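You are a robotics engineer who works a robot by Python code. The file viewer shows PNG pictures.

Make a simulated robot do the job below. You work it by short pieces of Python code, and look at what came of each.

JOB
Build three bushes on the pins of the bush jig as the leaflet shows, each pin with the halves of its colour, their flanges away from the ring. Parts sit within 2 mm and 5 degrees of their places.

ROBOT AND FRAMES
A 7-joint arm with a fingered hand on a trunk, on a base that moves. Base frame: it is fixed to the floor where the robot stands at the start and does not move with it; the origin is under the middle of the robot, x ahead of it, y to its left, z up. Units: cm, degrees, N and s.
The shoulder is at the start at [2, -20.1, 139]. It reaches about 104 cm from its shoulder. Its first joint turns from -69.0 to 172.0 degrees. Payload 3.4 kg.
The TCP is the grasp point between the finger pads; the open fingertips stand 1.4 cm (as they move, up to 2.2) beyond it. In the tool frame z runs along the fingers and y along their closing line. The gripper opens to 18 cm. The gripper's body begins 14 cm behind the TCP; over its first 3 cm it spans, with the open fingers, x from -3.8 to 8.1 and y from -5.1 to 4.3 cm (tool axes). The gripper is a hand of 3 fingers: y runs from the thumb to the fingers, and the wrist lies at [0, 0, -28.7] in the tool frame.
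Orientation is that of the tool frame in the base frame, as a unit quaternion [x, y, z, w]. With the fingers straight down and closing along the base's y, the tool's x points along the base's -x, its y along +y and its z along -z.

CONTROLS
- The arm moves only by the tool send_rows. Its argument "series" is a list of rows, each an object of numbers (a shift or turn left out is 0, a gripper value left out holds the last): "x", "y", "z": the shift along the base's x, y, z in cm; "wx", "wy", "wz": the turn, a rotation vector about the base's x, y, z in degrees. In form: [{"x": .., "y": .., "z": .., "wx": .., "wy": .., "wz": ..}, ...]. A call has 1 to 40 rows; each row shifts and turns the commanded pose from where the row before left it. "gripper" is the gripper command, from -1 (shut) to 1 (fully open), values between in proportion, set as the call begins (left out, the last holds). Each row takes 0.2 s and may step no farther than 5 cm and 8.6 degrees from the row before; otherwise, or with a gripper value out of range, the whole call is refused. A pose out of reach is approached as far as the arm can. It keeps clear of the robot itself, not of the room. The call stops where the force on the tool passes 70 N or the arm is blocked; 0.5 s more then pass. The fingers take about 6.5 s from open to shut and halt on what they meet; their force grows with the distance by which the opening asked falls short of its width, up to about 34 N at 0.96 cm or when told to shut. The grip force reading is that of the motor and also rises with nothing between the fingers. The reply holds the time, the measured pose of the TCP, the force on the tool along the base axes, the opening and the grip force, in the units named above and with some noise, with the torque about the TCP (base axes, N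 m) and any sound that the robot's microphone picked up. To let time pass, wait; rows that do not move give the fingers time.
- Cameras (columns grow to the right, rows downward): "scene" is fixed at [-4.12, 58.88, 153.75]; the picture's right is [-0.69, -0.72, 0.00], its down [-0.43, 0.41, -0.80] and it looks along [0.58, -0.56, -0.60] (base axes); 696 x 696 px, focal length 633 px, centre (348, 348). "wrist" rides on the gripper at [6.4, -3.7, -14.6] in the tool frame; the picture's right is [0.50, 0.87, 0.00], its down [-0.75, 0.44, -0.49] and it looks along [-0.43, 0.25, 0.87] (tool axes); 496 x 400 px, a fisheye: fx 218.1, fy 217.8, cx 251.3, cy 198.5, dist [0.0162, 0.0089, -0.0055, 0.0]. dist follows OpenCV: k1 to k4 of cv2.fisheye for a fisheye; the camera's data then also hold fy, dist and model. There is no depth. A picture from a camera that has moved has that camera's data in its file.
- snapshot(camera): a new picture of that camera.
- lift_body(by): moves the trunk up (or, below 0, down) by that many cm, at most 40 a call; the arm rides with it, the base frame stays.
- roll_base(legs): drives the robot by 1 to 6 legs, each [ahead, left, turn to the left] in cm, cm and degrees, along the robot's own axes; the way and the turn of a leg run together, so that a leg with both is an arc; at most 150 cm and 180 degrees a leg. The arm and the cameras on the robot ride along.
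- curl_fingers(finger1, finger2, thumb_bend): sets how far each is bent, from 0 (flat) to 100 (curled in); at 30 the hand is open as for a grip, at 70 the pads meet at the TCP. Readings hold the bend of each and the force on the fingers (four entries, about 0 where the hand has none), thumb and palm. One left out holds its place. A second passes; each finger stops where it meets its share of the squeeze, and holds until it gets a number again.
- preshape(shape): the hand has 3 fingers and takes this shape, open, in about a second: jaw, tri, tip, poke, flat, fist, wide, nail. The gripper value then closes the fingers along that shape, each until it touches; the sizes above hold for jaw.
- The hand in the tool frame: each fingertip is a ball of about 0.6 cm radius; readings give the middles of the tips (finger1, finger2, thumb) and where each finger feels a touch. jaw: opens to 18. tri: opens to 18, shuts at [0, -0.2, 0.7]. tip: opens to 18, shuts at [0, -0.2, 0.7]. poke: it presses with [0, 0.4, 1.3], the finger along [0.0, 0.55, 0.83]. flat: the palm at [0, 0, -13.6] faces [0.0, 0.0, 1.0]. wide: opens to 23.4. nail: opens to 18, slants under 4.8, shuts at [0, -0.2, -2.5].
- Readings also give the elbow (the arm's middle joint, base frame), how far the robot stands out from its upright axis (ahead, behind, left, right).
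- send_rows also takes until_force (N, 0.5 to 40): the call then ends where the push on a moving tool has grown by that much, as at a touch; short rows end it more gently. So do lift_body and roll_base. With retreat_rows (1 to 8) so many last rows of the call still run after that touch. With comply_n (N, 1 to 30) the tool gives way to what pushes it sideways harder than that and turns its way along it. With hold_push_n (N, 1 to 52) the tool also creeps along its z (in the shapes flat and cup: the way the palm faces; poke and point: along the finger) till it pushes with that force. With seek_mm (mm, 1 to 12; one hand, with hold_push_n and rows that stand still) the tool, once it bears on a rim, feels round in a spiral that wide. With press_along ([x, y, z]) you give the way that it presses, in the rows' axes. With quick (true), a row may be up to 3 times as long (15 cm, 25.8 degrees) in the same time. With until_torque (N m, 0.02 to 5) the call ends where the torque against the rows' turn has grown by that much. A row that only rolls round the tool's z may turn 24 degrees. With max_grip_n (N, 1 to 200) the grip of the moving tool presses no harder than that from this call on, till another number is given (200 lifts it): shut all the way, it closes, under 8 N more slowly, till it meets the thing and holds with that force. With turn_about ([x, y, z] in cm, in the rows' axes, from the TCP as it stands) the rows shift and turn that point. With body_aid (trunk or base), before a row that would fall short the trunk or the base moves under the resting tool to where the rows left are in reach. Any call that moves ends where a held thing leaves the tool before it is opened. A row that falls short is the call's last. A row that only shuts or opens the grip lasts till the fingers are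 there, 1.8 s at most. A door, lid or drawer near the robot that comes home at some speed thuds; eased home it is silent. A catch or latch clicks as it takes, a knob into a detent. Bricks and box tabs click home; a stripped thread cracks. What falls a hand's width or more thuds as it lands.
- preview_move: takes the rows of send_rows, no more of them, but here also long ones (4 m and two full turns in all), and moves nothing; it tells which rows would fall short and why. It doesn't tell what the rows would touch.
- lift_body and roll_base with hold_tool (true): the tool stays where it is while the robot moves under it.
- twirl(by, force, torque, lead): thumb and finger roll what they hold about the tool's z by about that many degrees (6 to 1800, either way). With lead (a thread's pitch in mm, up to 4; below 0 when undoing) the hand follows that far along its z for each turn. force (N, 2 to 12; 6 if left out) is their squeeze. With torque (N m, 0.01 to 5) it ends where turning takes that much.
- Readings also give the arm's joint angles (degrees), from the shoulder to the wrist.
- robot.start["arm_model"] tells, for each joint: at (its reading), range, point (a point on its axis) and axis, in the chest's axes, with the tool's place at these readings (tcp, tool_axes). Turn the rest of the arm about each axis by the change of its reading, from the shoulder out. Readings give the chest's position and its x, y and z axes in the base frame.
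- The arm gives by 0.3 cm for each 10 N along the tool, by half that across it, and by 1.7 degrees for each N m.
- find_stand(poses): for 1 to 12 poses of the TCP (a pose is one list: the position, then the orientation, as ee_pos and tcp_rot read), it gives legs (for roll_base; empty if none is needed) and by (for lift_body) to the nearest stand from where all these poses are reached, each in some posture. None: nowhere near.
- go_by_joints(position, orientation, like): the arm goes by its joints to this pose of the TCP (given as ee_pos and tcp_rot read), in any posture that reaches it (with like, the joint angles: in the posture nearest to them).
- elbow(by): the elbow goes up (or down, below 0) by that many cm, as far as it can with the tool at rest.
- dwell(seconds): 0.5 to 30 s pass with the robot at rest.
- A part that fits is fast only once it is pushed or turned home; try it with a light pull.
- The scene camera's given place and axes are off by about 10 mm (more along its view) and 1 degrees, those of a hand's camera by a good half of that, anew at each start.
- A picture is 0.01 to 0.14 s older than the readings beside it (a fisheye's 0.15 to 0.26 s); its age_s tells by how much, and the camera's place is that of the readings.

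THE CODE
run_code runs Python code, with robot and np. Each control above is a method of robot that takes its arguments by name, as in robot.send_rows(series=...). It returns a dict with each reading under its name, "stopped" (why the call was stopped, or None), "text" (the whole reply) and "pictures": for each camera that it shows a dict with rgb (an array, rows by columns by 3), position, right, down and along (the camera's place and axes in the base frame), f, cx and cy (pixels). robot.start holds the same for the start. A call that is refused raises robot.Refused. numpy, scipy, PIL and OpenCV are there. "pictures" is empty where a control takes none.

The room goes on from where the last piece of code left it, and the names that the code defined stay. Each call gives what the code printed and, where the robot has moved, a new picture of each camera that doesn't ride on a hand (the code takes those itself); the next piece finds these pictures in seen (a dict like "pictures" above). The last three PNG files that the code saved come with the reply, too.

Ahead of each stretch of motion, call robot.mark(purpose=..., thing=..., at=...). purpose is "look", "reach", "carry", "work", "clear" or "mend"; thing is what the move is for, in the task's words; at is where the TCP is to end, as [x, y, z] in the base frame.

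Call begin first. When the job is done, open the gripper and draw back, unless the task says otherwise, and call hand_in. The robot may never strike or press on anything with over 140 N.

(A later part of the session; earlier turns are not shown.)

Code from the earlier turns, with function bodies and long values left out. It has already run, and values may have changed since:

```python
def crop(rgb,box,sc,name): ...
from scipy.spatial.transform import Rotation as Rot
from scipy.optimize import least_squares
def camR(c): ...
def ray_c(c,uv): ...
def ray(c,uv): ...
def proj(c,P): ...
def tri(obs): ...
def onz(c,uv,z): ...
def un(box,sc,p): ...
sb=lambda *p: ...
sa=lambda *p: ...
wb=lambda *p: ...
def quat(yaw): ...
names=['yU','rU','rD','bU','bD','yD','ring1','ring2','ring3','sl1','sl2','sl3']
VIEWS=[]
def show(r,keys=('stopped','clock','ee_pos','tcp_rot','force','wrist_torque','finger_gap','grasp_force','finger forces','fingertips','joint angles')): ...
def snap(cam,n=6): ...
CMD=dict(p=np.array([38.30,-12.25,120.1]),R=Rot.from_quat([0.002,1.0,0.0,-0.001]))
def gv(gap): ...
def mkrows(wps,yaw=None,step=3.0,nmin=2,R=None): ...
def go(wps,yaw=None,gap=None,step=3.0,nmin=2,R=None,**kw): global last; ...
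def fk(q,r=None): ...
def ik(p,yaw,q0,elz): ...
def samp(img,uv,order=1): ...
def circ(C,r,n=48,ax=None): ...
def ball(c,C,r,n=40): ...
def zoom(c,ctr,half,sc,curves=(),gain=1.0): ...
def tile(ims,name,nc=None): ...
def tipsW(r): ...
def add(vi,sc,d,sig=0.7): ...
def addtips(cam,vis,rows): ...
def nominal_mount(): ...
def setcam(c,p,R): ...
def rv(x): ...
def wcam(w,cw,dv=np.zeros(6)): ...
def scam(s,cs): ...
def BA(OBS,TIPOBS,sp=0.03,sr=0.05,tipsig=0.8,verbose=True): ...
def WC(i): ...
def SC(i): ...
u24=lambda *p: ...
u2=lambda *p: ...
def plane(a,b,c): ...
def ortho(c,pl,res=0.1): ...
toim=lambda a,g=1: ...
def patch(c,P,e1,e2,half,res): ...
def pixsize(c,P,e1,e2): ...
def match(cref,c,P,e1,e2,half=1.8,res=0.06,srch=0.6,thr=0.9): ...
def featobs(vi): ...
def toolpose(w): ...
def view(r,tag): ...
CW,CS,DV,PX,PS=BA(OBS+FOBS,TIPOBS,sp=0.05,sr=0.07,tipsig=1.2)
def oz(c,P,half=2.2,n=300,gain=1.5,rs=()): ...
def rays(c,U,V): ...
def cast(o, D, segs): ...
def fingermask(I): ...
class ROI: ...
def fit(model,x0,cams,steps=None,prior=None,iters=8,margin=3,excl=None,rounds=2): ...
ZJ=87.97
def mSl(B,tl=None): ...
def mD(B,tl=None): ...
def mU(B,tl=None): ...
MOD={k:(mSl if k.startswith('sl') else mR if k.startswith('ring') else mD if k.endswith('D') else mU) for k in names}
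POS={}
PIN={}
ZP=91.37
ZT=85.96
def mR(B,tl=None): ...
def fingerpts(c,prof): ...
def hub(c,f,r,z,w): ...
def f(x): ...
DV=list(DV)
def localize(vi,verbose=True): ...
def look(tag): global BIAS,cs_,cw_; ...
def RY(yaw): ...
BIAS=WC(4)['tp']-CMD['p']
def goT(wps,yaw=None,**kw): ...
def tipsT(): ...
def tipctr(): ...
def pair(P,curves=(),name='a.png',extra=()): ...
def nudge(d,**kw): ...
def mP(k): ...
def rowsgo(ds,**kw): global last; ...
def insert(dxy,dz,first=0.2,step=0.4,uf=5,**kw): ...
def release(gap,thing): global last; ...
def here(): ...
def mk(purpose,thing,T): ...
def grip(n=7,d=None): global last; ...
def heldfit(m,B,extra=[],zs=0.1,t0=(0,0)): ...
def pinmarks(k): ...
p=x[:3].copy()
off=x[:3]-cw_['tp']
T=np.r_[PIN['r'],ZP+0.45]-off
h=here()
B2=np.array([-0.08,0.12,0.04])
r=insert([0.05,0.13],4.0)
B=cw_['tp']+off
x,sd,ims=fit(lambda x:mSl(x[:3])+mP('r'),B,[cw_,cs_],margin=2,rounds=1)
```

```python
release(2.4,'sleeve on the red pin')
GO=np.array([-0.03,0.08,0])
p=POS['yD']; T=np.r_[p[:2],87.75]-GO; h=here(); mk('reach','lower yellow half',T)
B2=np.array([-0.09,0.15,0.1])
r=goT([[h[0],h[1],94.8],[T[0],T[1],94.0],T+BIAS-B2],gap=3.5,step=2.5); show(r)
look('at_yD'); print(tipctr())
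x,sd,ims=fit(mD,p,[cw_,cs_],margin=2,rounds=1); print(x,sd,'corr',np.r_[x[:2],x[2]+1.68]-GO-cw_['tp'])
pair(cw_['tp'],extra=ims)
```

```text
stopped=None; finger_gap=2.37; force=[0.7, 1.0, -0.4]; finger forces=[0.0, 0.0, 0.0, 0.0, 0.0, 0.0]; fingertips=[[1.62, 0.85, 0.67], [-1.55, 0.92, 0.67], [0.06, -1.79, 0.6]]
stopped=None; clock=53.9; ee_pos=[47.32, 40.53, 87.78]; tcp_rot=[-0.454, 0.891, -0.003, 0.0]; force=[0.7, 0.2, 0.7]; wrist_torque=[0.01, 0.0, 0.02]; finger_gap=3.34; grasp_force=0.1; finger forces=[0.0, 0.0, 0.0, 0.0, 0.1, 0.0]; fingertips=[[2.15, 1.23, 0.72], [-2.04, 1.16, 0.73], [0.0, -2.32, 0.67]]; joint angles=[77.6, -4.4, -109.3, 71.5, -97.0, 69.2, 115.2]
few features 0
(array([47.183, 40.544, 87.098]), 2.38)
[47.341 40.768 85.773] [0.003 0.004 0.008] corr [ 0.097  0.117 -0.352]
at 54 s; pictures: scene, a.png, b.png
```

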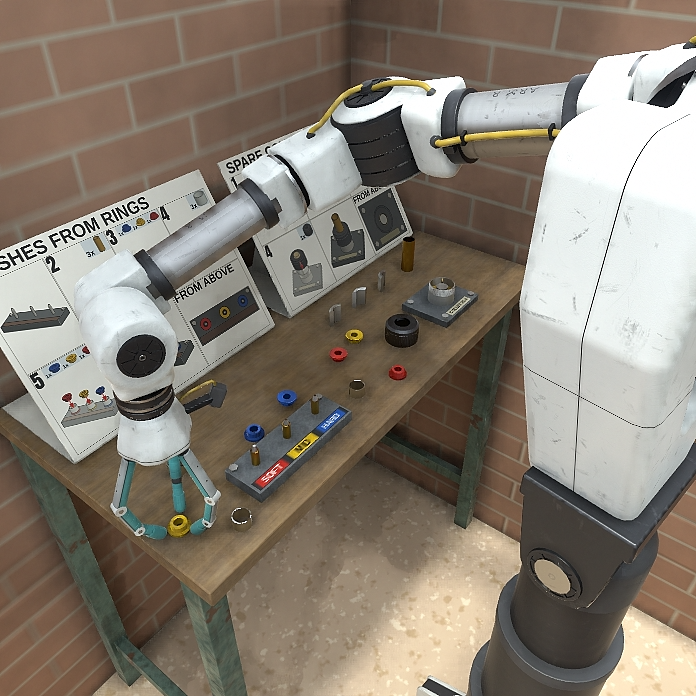

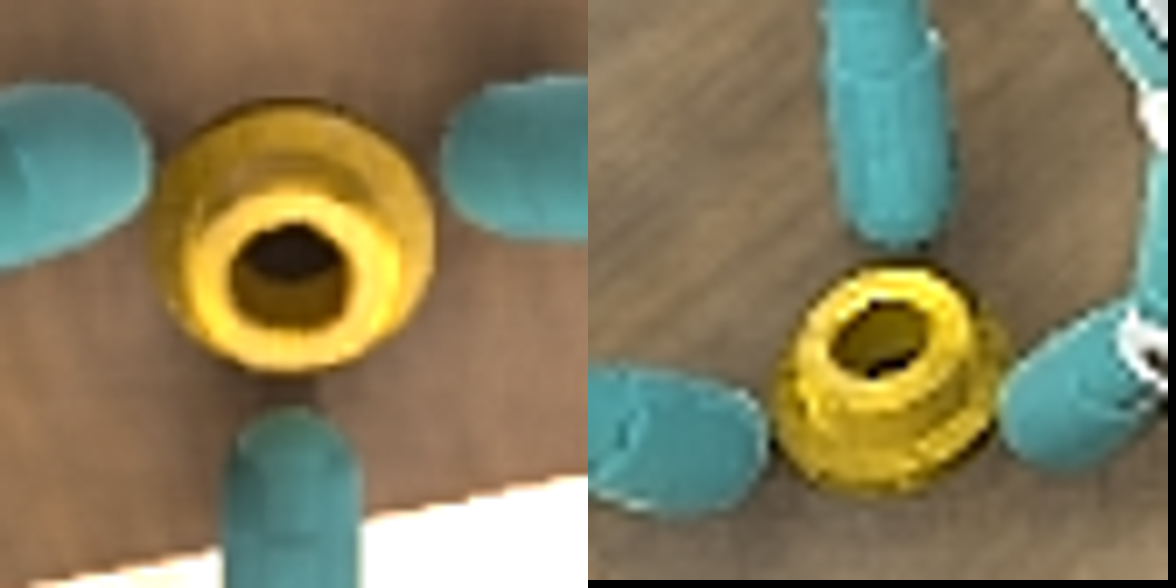

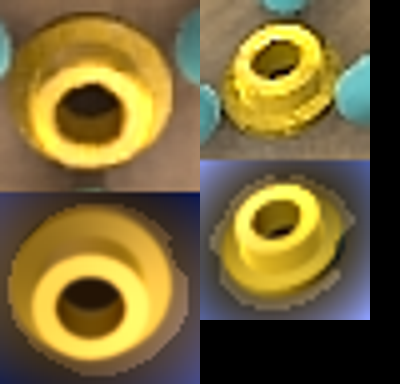

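```python
STATIC=[k for k in names if not k.startswith('sl')]
def partobs(c):
    O=[]
    for k in STATIC+['scrB','scrR']:
        if k.startswith('scr'): P=SCR[k]; m=mScr; hh=0.3
        else: P=np.r_[POS[k][:2],ZT]; m=MOD[k]; hh=1.76 if k.startswith('ring') else 1.1
        uv=proj(c,P)
        if np.linalg.norm(P-c['position'])>26 or uv[1]<22 or uv[1]>380 or np.hypot(*(uv-[251,198]))>220: continue
        q=proj(c,circ(P+[0,0,hh],m(P)[-1][2],12))
        if fingermask(samp(c['rgbf'],q)).mean()>0.1: continue
        try: x,sd,_=fit(lambda x:m([x[0],x[1],P[2]]),P[:2],[c],margin=2,rounds=1)
        except Exception as e: continue
        if np.linalg.norm(x-P[:2])<0.45: O.append((k,P+[0,0,hh],proj(c,[x[0],x[1],P[2]+hh])))
    return O
def mScr(B,tl=None): return [(B,tl,0.6,0.6,0,0,0.3)]
SCR={}
for k,vs in (('scrB',(2,3,4,5,7)),('scrR',(3,4,9,10,11))):
    x_,sd,_=fit(mScr,[*PX[k][:2],ZJ],[SC(0)]*(k=='scrR')+[WC(i) for i in vs],margin=2,rounds=1); print(k,x_,sd); SCR[k]=x_
def localize(vi,verbose=True):
    while len(DV)<=vi: DV.append(np.zeros(6))
    w=VIEWS[vi]['w']; PO=partobs(WC(vi))
    for it in range(2):
        O=featobs(vi)
        if len(O)+len(PO)<1: print('no features'); return
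        X=np.array([PX[o[2]] for o in O]+[o[1] for o in PO]); uv=np.array([o[3] for o in O]+[o[2] for o in PO]); sg=np.array([0.2]*len(O)+[0.4]*len(PO))[:,None]
        s=least_squares(lambda d:np.r_[((proj(wcam(w,CW,d),X)-uv)/sg).ravel(),d[:3]/0.08,d[3:]/0.08],DV[vi],loss='soft_l1'); DV[vi]=s.x
    sd=np.sqrt(np.diag(np.linalg.inv(s.jac.T@s.jac))); c=WC(vi)
    if verbose: print('loc n',len(O),[(o[0],(proj(c,o[1])-o[2]).round(1).tolist()) for o in PO],'dv',s.x,'sd',sd[:3],'| tp',c['tp'],'tp-cmd',c['tp']-CMD['p'],'z',c['tR'][:2,2])
vi=len(VIEWS)-1; localize(vi); cw_=WC(vi); BIAS=cw_['tp']-CMD['p']; print(tipctr())
x,sd,ims=fit(mD,p,[cw_,cs_],margin=2,rounds=1); print(x,sd,'corr',np.r_[x[:2],x[2]+1.68]-GO-cw_['tp'])
x_,sd,ims=fit(lambda x:[((x[0],x[1],0),None,x[2],x[2],x[4],x[5],x[6]),((x[0],x[1],0),None,x[3],x[3],x[4],x[6],x[7])],[*x[:2],1.55,1.07,0.65,ZT,ZT+.3,87.15],[cw_,cs_]); print(x_,sd)
```

```text
scrB [51.552 12.73  88.048] [0.007 0.006 0.013]
scrR [48.877 30.833 88.015] [0.007 0.007 0.008]
loc n 0 [('yD', [-0.2, -0.0]), ('ring1', [0.2, -0.9]), ('ring2', [-0.2, 0.2]), ('scrR', [0.4, 0.7])] dv [-0.154  0.138  0.018  0.003 -0.01   0.01 ] sd [0.019 0.024 0.039] | tp [47.121 40.71  87.823] tp-cmd [-0.195  0.118  0.173] z [ 0.002 -0.005]
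(array([47.029, 40.682, 87.116]), 2.38)
[47.18  40.818 85.972] [0.003 0.004 0.008] corr [ 0.089  0.029 -0.171]
[47.186 40.818  1.539  1.041  0.643 85.927 86.281 87.174] [0.003 0.004 0.005 0.004 0.003 0.038 0.014 0.009]
at 54 s; pictures: none, as the robot has not moved
```

```python
p=x[:3].copy(); STATIC.remove('yD')
r=grip(7,[0.11,0.06,-0.18]); show(r)
look('grip_yD'); print(tipctr())
x,ims=heldfit(mD,p)
pair(cw_['tp'])
```

```text
stopped=None; clock=55.2; ee_pos=[47.48, 40.71, 87.83]; tcp_rot=[-0.454, 0.891, -0.001, 0.0]; force=[-0.3, -0.4, 1.8]; wrist_torque=[-0.01, 0.01, -0.02]; finger_gap=1.68; grasp_force=7.1; finger forces=[7.8, 7.3, 0.0, 0.0, 8.2, 0.0]; fingertips=[[1.34, 0.74, 0.71], [-1.41, 0.9, 0.69], [-0.06, -1.27, 0.72]]; joint angles=[77.5, -4.5, -109.2, 71.2, -96.9, 69.2, 114.9]
loc n 0 [('ring1', [0.1, -0.1]), ('ring2', [-0.1, -0.1]), ('scrR', [0.2, 0.3])] dv [-0.131  0.063 -0.03   0.005 -0.001 -0.018] sd [0.019 0.017 0.037] | tp [47.247 40.771 87.731] tp-cmd [-0.179  0.12   0.261] z [ 0.001 -0.003]
(array([47.103, 40.96 , 87.024]), 1.5)
held [47.18  40.946 85.998  2.23   2.395] [0.012 0.013 0.011 0.528 0.486]
at 55 s; pictures: scene, a.png
```

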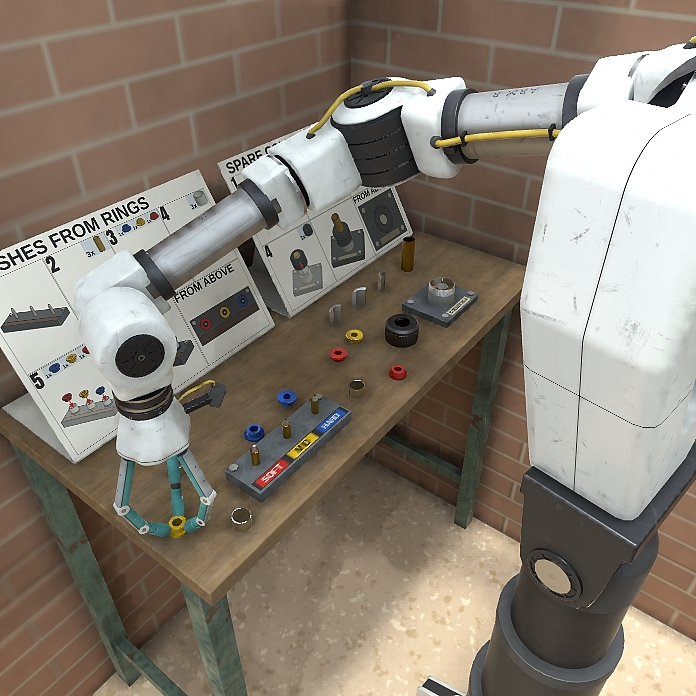

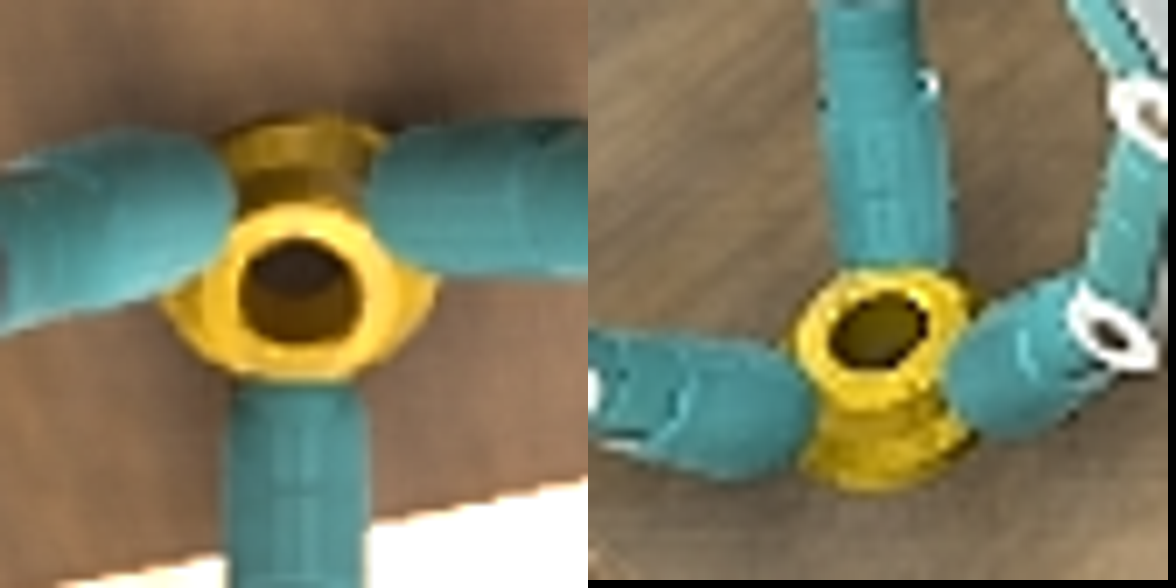

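```python
off=x[:3]-cw_['tp']; print(off)
T=np.r_[PIN['y'],ZP+0.4]-off; h=here(); mk('carry','lower yellow half onto the yellow pin',[T[0],T[1],ZJ-off[2]])
B2=np.array([-0.09,0.04,0.2])
r=goT([[h[0],h[1],95.0],[T[0],T[1],95.5],T+BIAS-B2],step=2.5); show(r)
look('yD_over'); print(tipctr())
B=cw_['tp']+off; print(B)
def mPS(k): return mP(k)+mSl([*PIN[k],ZJ])
x,ims=heldfit(mD,B,mPS('y'),0.1)
pair(B,pinmarks('y')+[circ(x[:3]+[0,0,.15],1.53,24)],extra=ims); print(PIN['y'])
```

```text
[-0.067  0.174 -1.733]
stopped=None; clock=59.0; ee_pos=[48.75, 21.34, 93.48]; tcp_rot=[-0.454, 0.891, -0.002, -0.001]; force=[-0.3, 0.2, -0.4]; wrist_torque=[0.03, -0.03, 0.02]; finger_gap=1.71; grasp_force=7.5; finger forces=[6.7, 7.8, 0.0, 0.1, 8.0, 0.0]; fingertips=[[1.36, 0.85, 0.73], [-1.5, 0.91, 0.65], [-0.06, -1.27, 0.72]]; joint angles=[86.2, 23.9, -110.1, 97.4, -97.1, 69.4, 111.4]
loc n 9 [('bU', [-0.2, 0.0]), ('scrB', [-0.2, 0.1])] dv [-0.161 -0.094 -0.005  0.015  0.013  0.013] sd [0.011 0.013 0.023] | tp [48.595 21.338 93.429] tp-cmd [-0.082  0.033  0.126] z [ 0.001 -0.004]
(array([48.418, 21.568, 92.728]), 1.55)
[48.528 21.513 91.696]
held [48.575 21.573 91.755 -0.474  1.79 ] [0.01  0.009 0.009 0.448 0.38 ]
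[48.52 21.52]
at 59 s; pictures: scene, a.png, b.png
```

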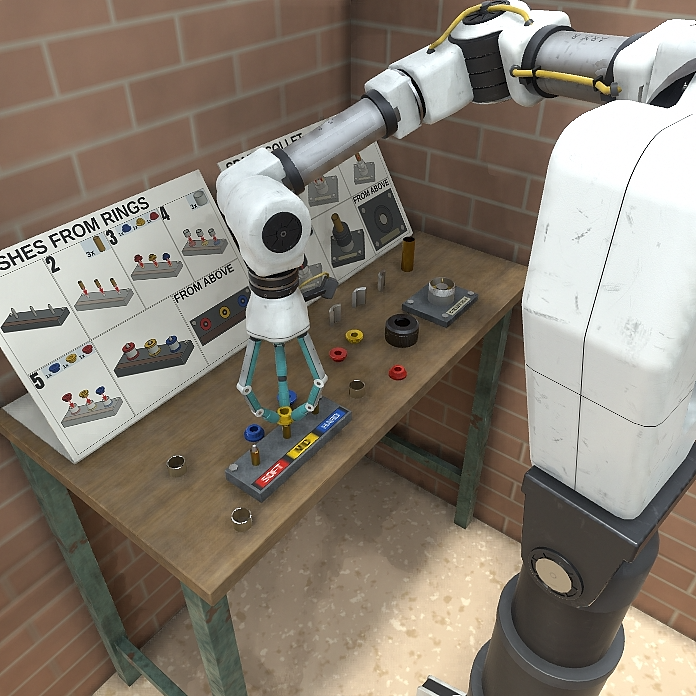

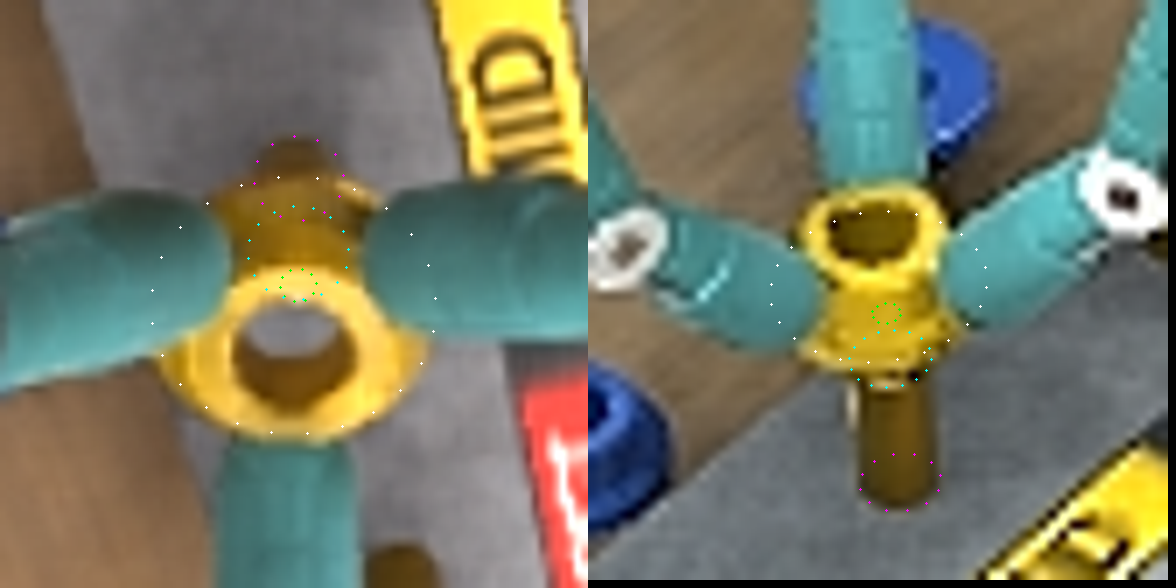

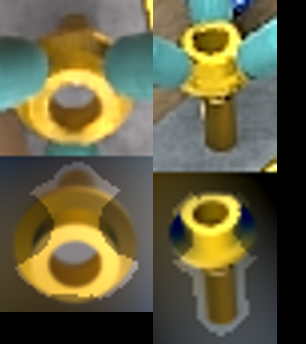

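```python
def insert2(dxy,zb,zend,rims,uf=4,fast=0.4,slow=0.11,**kw):
    ds=[[dxy[0],dxy[1],-0.2]]; z=zb-0.2
    while z>zend+1e-3:
        st=fast
        for zr in list(rims)+[zend+0.05]:
            if z>zr+0.2: st=min(st,max(slow,z-zr-0.15))
            elif z>zr-0.35: st=slow
        st=min(st,z-zend); ds.append([0,0,-st]); z-=st
    return rowsgo(ds,until_force=uf,**kw)
off=x[:3]-cw_['tp']
r=insert2([-0.05,-0.03],x[2],ZJ-0.03,[ZJ+2.5]); show(r)
look('yD_in'); print(tipctr()); B=cw_['tp']+off; print(B)
x,ims=heldfit(mD,B,mPS('y'),0.2)
pair(cw_['tp'],pinmarks('y'))
```

```text
stopped=None; clock=62.4; ee_pos=[48.66, 21.23, 89.78]; tcp_rot=[-0.454, 0.891, -0.002, -0.001]; force=[-0.4, -0.1, 1.7]; wrist_torque=[-0.02, -0.01, -0.01]; finger_gap=1.62; grasp_force=6.6; finger forces=[8.0, 7.6, 0.1, 0.1, 8.3, 0.1]; fingertips=[[1.22, 0.8, 0.77], [-1.4, 0.85, 0.76], [-0.06, -1.27, 0.72]]; joint angles=[82.8, 22.9, -111.3, 94.7, -99.7, 67.1, 110.9]
loc n 4 [('bU', [-0.1, 0.1]), ('scrB', [-0.2, -0.1])] dv [-0.043  0.002 -0.018  0.019 -0.005  0.093] sd [0.009 0.017 0.026] | tp [48.595 21.298 89.754] tp-cmd [-0.032  0.022  0.266] z [ 0.001 -0.004]
(array([48.505, 21.488, 89.003]), 1.46)
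[48.575 21.532 88.079]
held [48.574 21.579 88.001 -2.579 -1.996] [0.008 0.015 0.018 0.524 0.606]
at 62 s; pictures: scene, a.png
```

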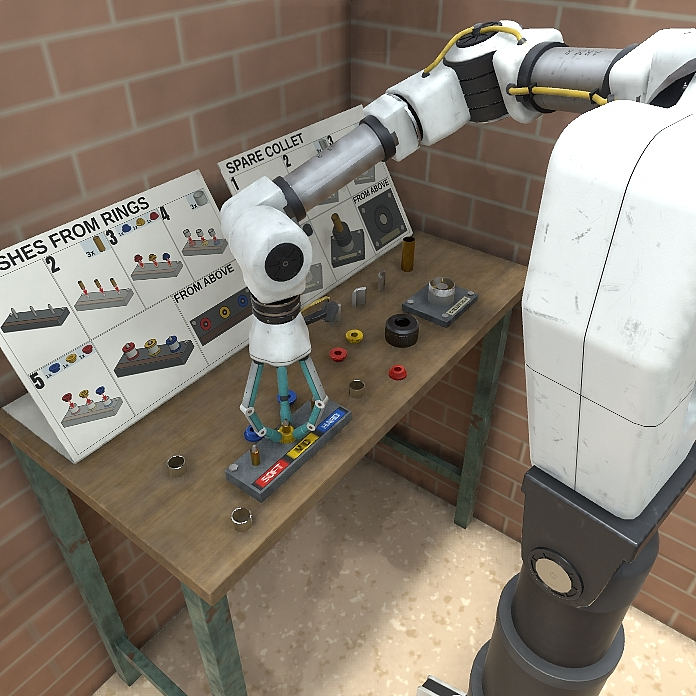

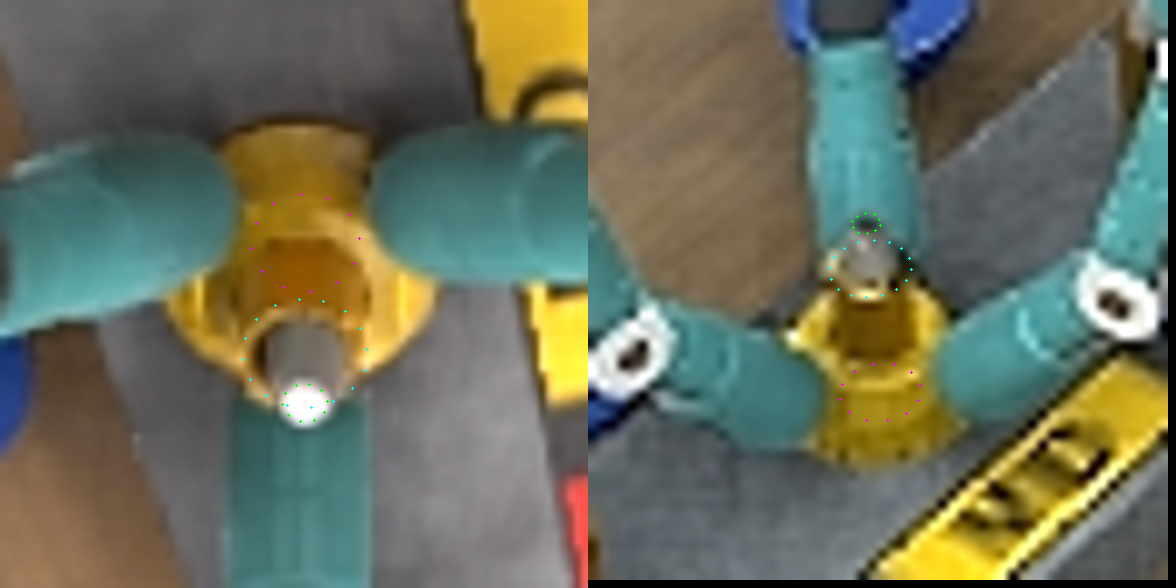

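```python
ROTW=[0.0,1.0]
def mkrows(wps,yaw=None,step=3.0,nmin=2,R=None):
    P=np.array([CMD['p']]+[np.array(w,float) for w in wps])
    for it in range(3):
        if len(P)<3: break
        Q=[P[0]]
        for i in range(1,len(P)-1):
            a,b=P[i-1]-P[i],P[i+1]-P[i]; la,lb=np.linalg.norm(a),np.linalg.norm(b); d=0.3*min(la,lb)
            Q+= [P[i]+a/la*d,P[i]+b/lb*d]
        Q.append(P[-1]); P=np.array(Q)
    L=np.r_[0,np.cumsum(np.linalg.norm(np.diff(P,axis=0),axis=1))]
    R1=R if R is not None else CMD['R']
    w=np.degrees((R1*CMD['R'].inv()).as_rotvec())
    n=int(min(40,max(nmin,np.ceil(1.5*L[-1]/step))))
    while True:
        t=np.linspace(0,1,n+1); sm=3*t**2-2*t**3
        t0,t1=np.interp(ROTW,sm,t); u=np.clip((t-t0)/(t1-t0),0,1); sr=0.5*u+0.5*(3*u**2-2*u**3)
        if np.diff(sr).max()*np.linalg.norm(w)<8.2 or n>=40: break
        n+=1
    X=np.array([np.interp(sm*L[-1],L,P[:,k]) for k in range(3)]).T
    rows=[dict(zip(('x','y','z','wx','wy','wz'),[float(a) for a in np.r_[X[i+1]-X[i],w*(sr[i+1]-sr[i])]])) for i in range(n)]
    return rows,P[-1],R1
release(3.3,'lower yellow half')
def GOy(yaw): return Rot.from_quat(quat(yaw)).apply([-0.05,0.12,0])
p=POS['bD']; T=np.r_[p[:2],87.8]-GOy(96); h=here(); mk('reach','lower blue half',T)
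B2=np.array([-0.03,0.08,0.1]); ROTW=[0.08,0.72]
r=goT([[h[0],h[1],95.0],[T[0],T[1],95.0],T+BIAS-B2],yaw=96,step=2.2); show(r)
look('at_bD'); print(tipctr())
x,sd,ims=fit(mD,p,[cw_,cs_],margin=2,rounds=1); print(x,sd,'corr',np.r_[x[:2],ZT+1.72]-GOy(96)-cw_['tp'])
pair(cw_['tp']); crop(cw_['rgb'],(0,0,496,400),2,'b.png')
```

```text
stopped=None; finger_gap=3.21; force=[-0.1, 0.8, -0.5]; finger forces=[0.0, 0.0, 0.1, 0.0, 0.0, 0.1]; fingertips=[[1.99, 1.21, 0.79], [-1.97, 1.14, 0.65], [-0.01, -2.25, 0.84]]
stopped=None; clock=66.9; ee_pos=[53.94, 23.8, 87.87]; tcp_rot=[0.743, -0.669, 0.005, 0.001]; force=[-1.1, 0.5, 0.0]; wrist_torque=[0.01, 0.03, -0.02]; finger_gap=3.21; grasp_force=0.1; finger forces=[0.0, 0.1, 0.1, 0.1, 0.0, 0.0]; fingertips=[[1.99, 1.21, 0.79], [-2.03, 1.07, 0.67], [-0.01, -2.25, 0.84]]; joint angles=[81.2, 17.3, -111.2, 81.5, -96.3, 65.6, 61.3]
loc n 4 [('bU', [-0.3, -0.1]), ('bD', [-0.0, -0.2]), ('ring2', [0.1, 0.1]), ('scrB', [-0.1, -0.3])] dv [ 0.066 -0.112 -0.067  0.042  0.068 -0.077] sd [0.015 0.014 0.018] | tp [53.995 23.695 87.838] tp-cmd [0.022 0.142 0.138] z [ 0.006 -0.006]
(array([53.959, 23.668, 87.071]), 2.29)
[53.806 23.68  85.964] [0.005 0.005 0.012] corr [-0.064 -0.052 -0.158]
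at 67 s; pictures: scene, a.png, b.png
```

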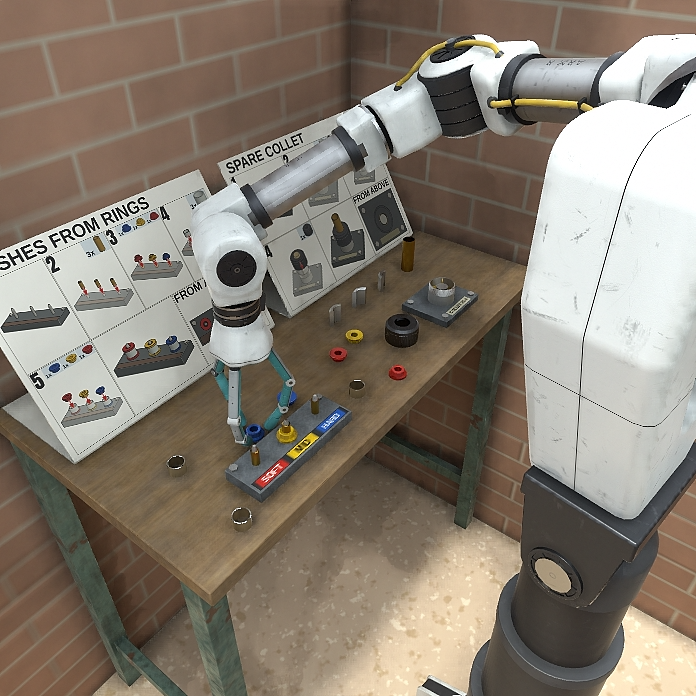

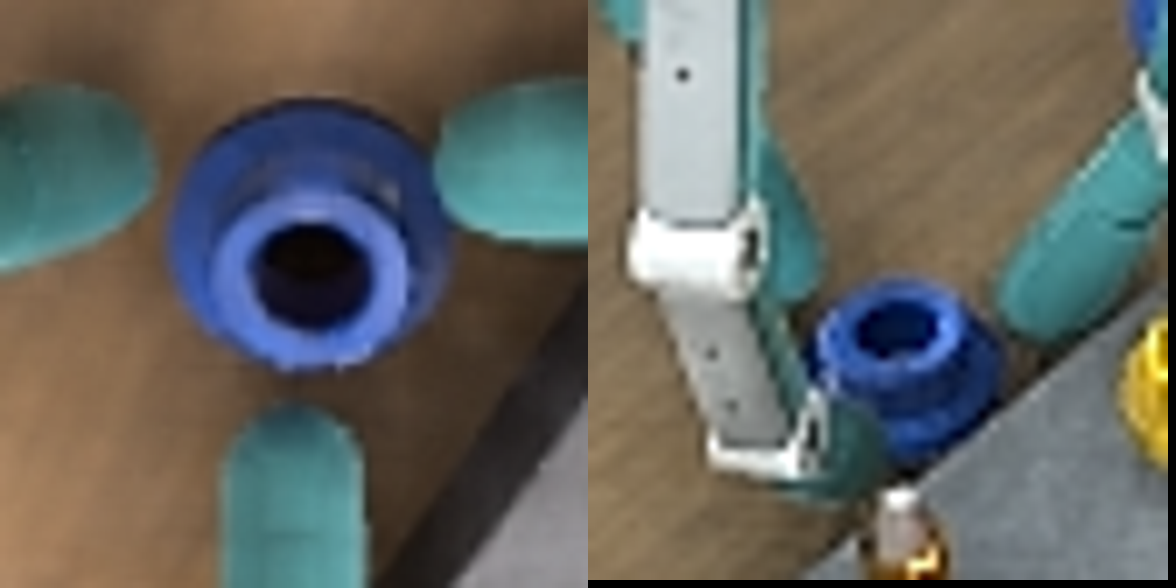

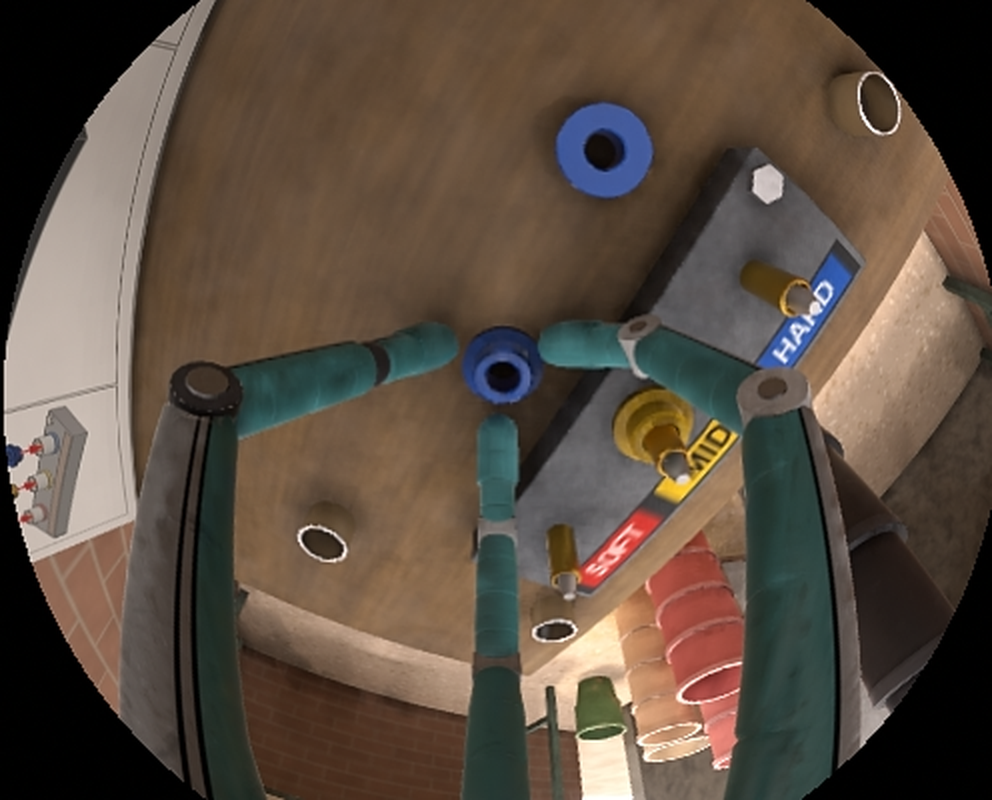

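```python
for k in 'br':
    print(k,fit(lambda x:mSl(x[:3])+mP(k),[*PIN[k],ZJ],[cw_,cs_],margin=2,rounds=1)[:2])
p=x[:3].copy(); STATIC.remove('bD')
r=grip(7,[-0.08,-0.04,-0.14]); show(r)
look('grip_bD'); print(tipctr())
x,ims=heldfit(mD,p)
pair(cw_['tp'])
```

```text
b (array([49.471, 15.212, 88.002]), array([0.012, 0.01 , 0.015]))
r (array([47.558, 27.928, 87.899]), array([0.01 , 0.012, 0.011]))
stopped=None; clock=68.3; ee_pos=[54.0, 23.54, 87.84]; tcp_rot=[0.743, -0.669, 0.005, 0.001]; force=[-0.3, 0.7, 0.7]; wrist_torque=[0.0, 0.05, -0.02]; finger_gap=1.69; grasp_force=7.1; finger forces=[7.2, 7.4, 0.1, 0.0, 8.3, 0.0]; fingertips=[[1.31, 0.84, 0.76], [-1.41, 0.91, 0.75], [0.01, -1.27, 0.69]]; joint angles=[81.1, 17.3, -111.2, 81.5, -96.3, 65.5, 61.2]
loc n 5 [('bU', [-0.2, -0.1]), ('ring2', [-0.0, -0.0]), ('scrB', [-0.1, -0.3])] dv [ 0.032  0.08  -0.11   0.056  0.077 -0.052] sd [0.015 0.013 0.017] | tp [53.93  23.635 87.718] tp-cmd [0.037 0.122 0.158] z [ 0.006 -0.006]
(array([53.695, 23.673, 86.984]), 1.5)
held [53.784 23.723 86.079 -3.255  2.006] [0.013 0.015 0.017 0.558 0.614]
at 68 s; pictures: scene, a.png
```

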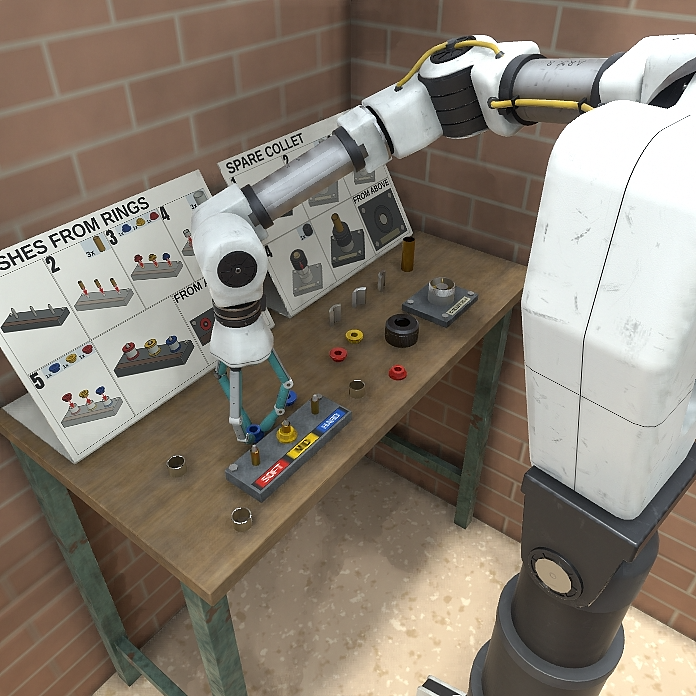

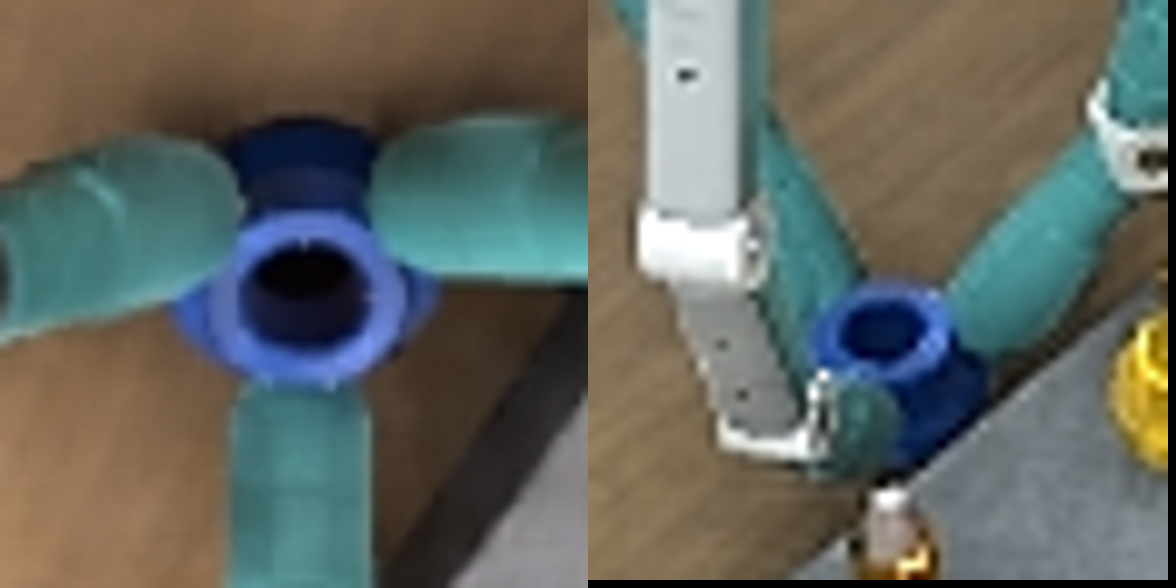

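```python
PIN['b']=np.array([49.485,15.17]); PIN['r']=np.array([47.56,27.925])
offT=cw_['tR'].T@(x[:3]-cw_['tp']); off=Rot.from_quat(quat(54)).apply(offT); print(off)
T=np.r_[PIN['b'],ZP+0.4]-off; h=here(); mk('carry','lower blue half onto the blue pin',[T[0],T[1],ZJ-off[2]])
B2=np.array([-0.08,0.02,0.1]); ROTW=[0.25,0.95]
r=goT([[h[0],h[1],95.2],[T[0],T[1],95.4],T+BIAS-B2],yaw=54,step=2.2); show(r)
look('bD_over'); print(tipctr())
B=cw_['tp']+cw_['tR']@offT; print(B)
x,ims=heldfit(mD,B,mPS('b'),0.1)
pair(B,pinmarks('b')+[circ(x[:3]+[0,0,.15],1.53,24)],extra=ims); print(PIN['b'])
```

```text
[-0.05   0.176 -1.638]
stopped=None; clock=71.2; ee_pos=[49.42, 14.9, 93.38]; tcp_rot=[-0.453, 0.892, -0.002, -0.001]; force=[0.1, 0.5, 0.3]; wrist_torque=[-0.02, -0.01, 0.0]; finger_gap=1.67; grasp_force=6.6; finger forces=[6.4, 7.6, 0.1, 0.0, 7.2, 0.0]; fingertips=[[1.21, 0.92, 0.72], [-1.54, 0.88, 0.85], [0.01, -1.27, 0.69]]; joint angles=[87.7, 32.3, -112.1, 100.2, -96.9, 67.9, 105.6]
loc n 11 [('rU', [-0.3, -0.1]), ('ring3', [-0.1, -0.2]), ('scrB', [-0.1, -0.0])] dv [ 0.064 -0.026  0.054 -0.04   0.026  0.048] sd [0.013 0.016 0.021] | tp [49.509 14.91  93.493] tp-cmd [-0.107 -0.064  0.185] z [-0.    -0.006]
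(array([49.402, 15.175, 92.739]), 1.52)
[49.458 15.077 91.854]
held [49.483 15.169 91.804 -2.26   1.452] [0.01  0.01  0.014 0.453 0.353]
[49.485 15.17 ]
at 71 s; pictures: scene, a.png, b.png
```

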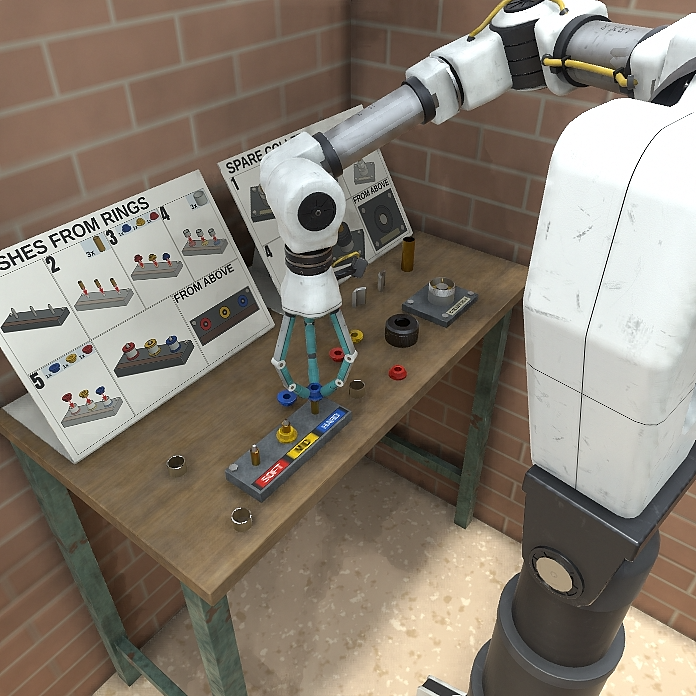

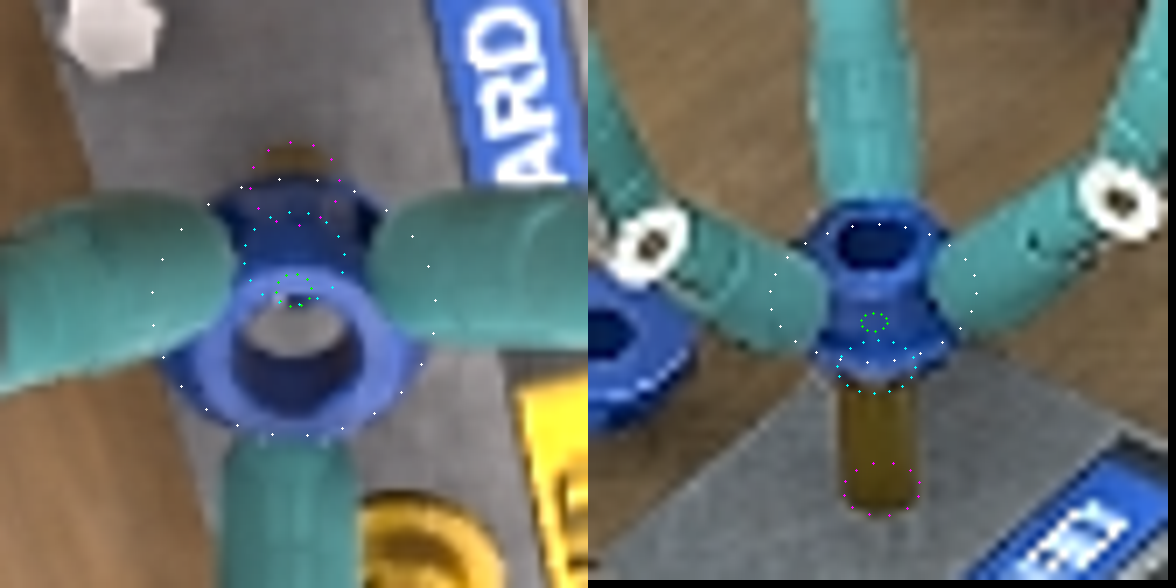

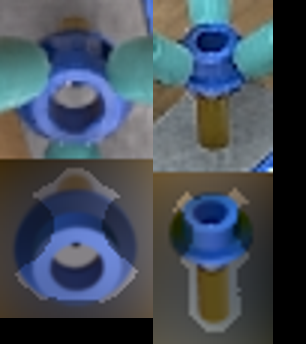

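```python
off=x[:3]-cw_['tp']
r=insert2([-0.02,0.0],x[2],ZJ-0.03,[ZJ+2.5]); show(r)
look('bD_in'); print(tipctr()); B=cw_['tp']+off; print(B)
x,ims=heldfit(mD,B,mPS('b'),0.2)
pair(cw_['tp'],pinmarks('b'))
```

```text
STOPPED stopped in row 16: the force on the tool changed by as much as was asked; the commanded pose now lies on the row's line, as far along as the tool got target [49.595 14.974 89.444]
stopped=stopped in row 16: the force on the tool changed by as much as was asked; the commanded pose now lies on the row's line, as far along as the tool got; clock=75.3; ee_pos=[49.62, 14.9, 89.77]; tcp_rot=[-0.454, 0.891, 0.0, 0.001]; force=[-0.3, -0.6, 0.8]; wrist_torque=[0.02, 0.02, -0.02]; finger_gap=1.79; grasp_force=6.6; finger forces=[6.6, 7.9, 0.0, 0.0, 8.0, 0.1]; fingertips=[[1.21, 0.92, 0.72], [-1.59, 0.75, 0.68], [0.01, -1.27, 0.69]]; joint angles=[84.0, 31.4, -113.0, 97.6, -99.8, 65.0, 105.3]
loc n 8 [('rU', [-0.1, 0.1]), ('ring3', [-0.1, 0.2]), ('scrB', [-0.1, 0.1])] dv [-0.021  0.025 -0.063  0.016  0.047  0.019] sd [0.012 0.014 0.018] | tp [49.525 14.983 89.67 ] tp-cmd [-0.071  0.009  0.085] z [0.003 0.002]
(array([49.42 , 15.252, 88.974]), 1.52)
[49.499 15.242 87.981]
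held [49.518 15.174 87.99   0.061  1.47 ] [0.021 0.026 0.018 1.046 1.149]
at 75 s; pictures: scene, a.png
```

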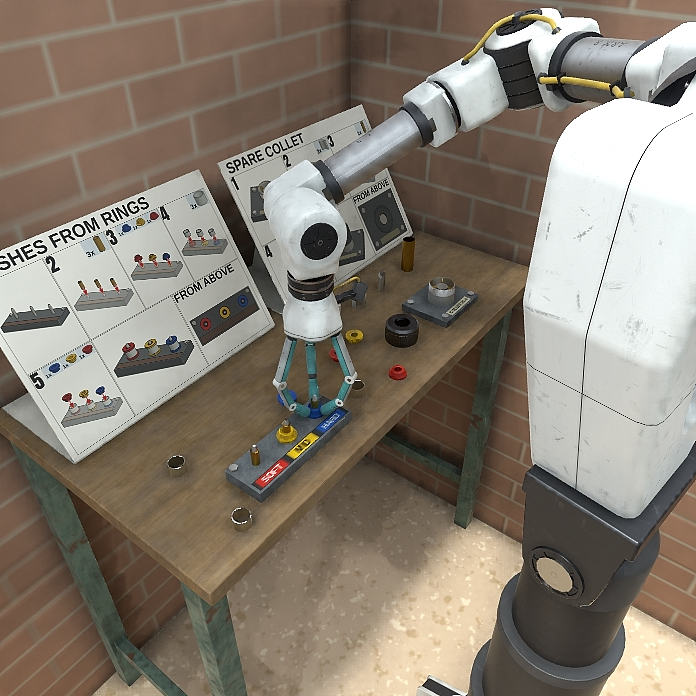

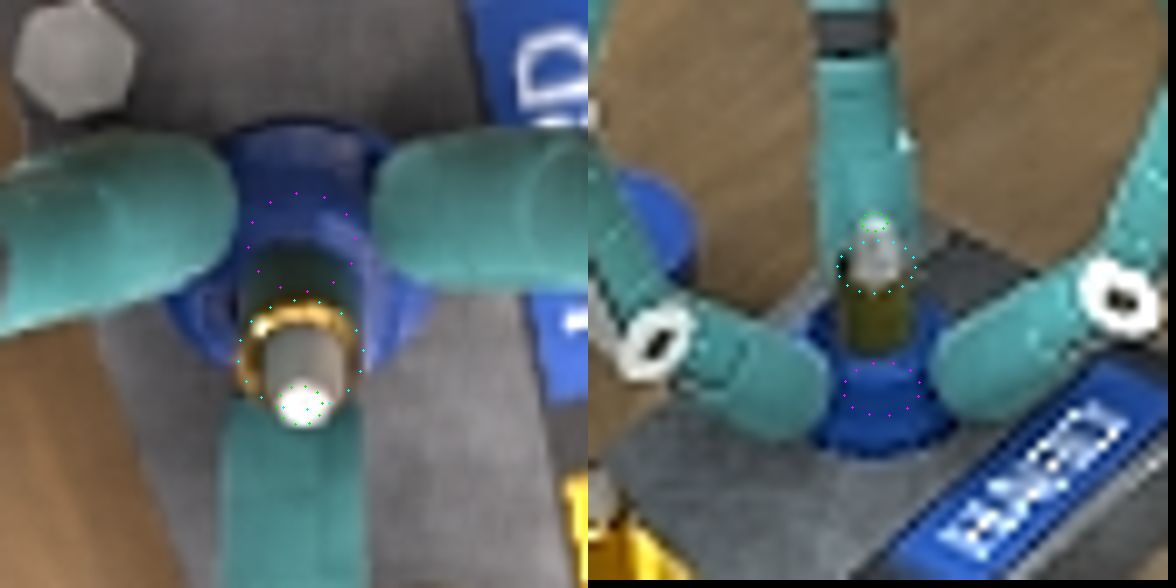

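```python
release(3.3,'lower blue half')
p=POS['rD']; T=np.r_[p[:2],87.75]-GOy(54); h=here(); mk('reach','lower red half',T)
B2=np.array([-0.05,-0.05,0.05]); ROTW=[0,1]
r=goT([[h[0],h[1],95.0],[T[0],T[1],93.5],T+BIAS-B2],step=2.8); show(r)
look('at_rD'); print(tipctr())
x,sd,ims=fit(mD,p,[cw_,cs_],margin=2,rounds=1); corr=np.r_[x[:2],ZT+1.72]-GOy(54)-cw_['tp']; print(x,sd,'corr',corr)
pair(cw_['tp'])
```

```text
stopped=None; finger_gap=3.26; force=[0.3, 0.5, -0.7]; finger forces=[0.1, 0.0, 0.0, 0.0, 0.0, 0.0]; fingertips=[[1.9, 1.14, 0.74], [-1.95, 1.08, 0.66], [-0.01, -2.21, 0.66]]
stopped=None; clock=80.5; ee_pos=[48.54, -2.31, 87.85]; tcp_rot=[-0.453, 0.891, -0.001, 0.002]; force=[0.3, -0.2, 0.2]; wrist_torque=[0.01, 0.0, -0.04]; finger_gap=3.26; grasp_force=0.1; finger forces=[0.0, 0.0, 0.1, 0.1, 0.0, 0.0]; fingertips=[[1.9, 1.14, 0.74], [-1.95, 1.08, 0.66], [-0.01, -2.21, 0.66]]; joint angles=[84.9, 53.9, -117.4, 101.6, -101.0, 59.8, 87.4]
loc n 7 [('rU', [-0.1, -0.0]), ('rD', [0.0, 0.2])] dv [-0.051 -0.092 -0.104 -0.052  0.003  0.026] sd [0.021 0.035 0.041] | tp [48.426 -2.414 87.762] tp-cmd [ 0.062 -0.214  0.062] z [0.005 0.   ]
(array([48.427, -2.403, 87.075]), 2.22)
[48.252 -2.142 85.948] [0.004 0.006 0.012] corr [-0.106  0.161 -0.082]
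at 81 s; pictures: scene, a.png
```

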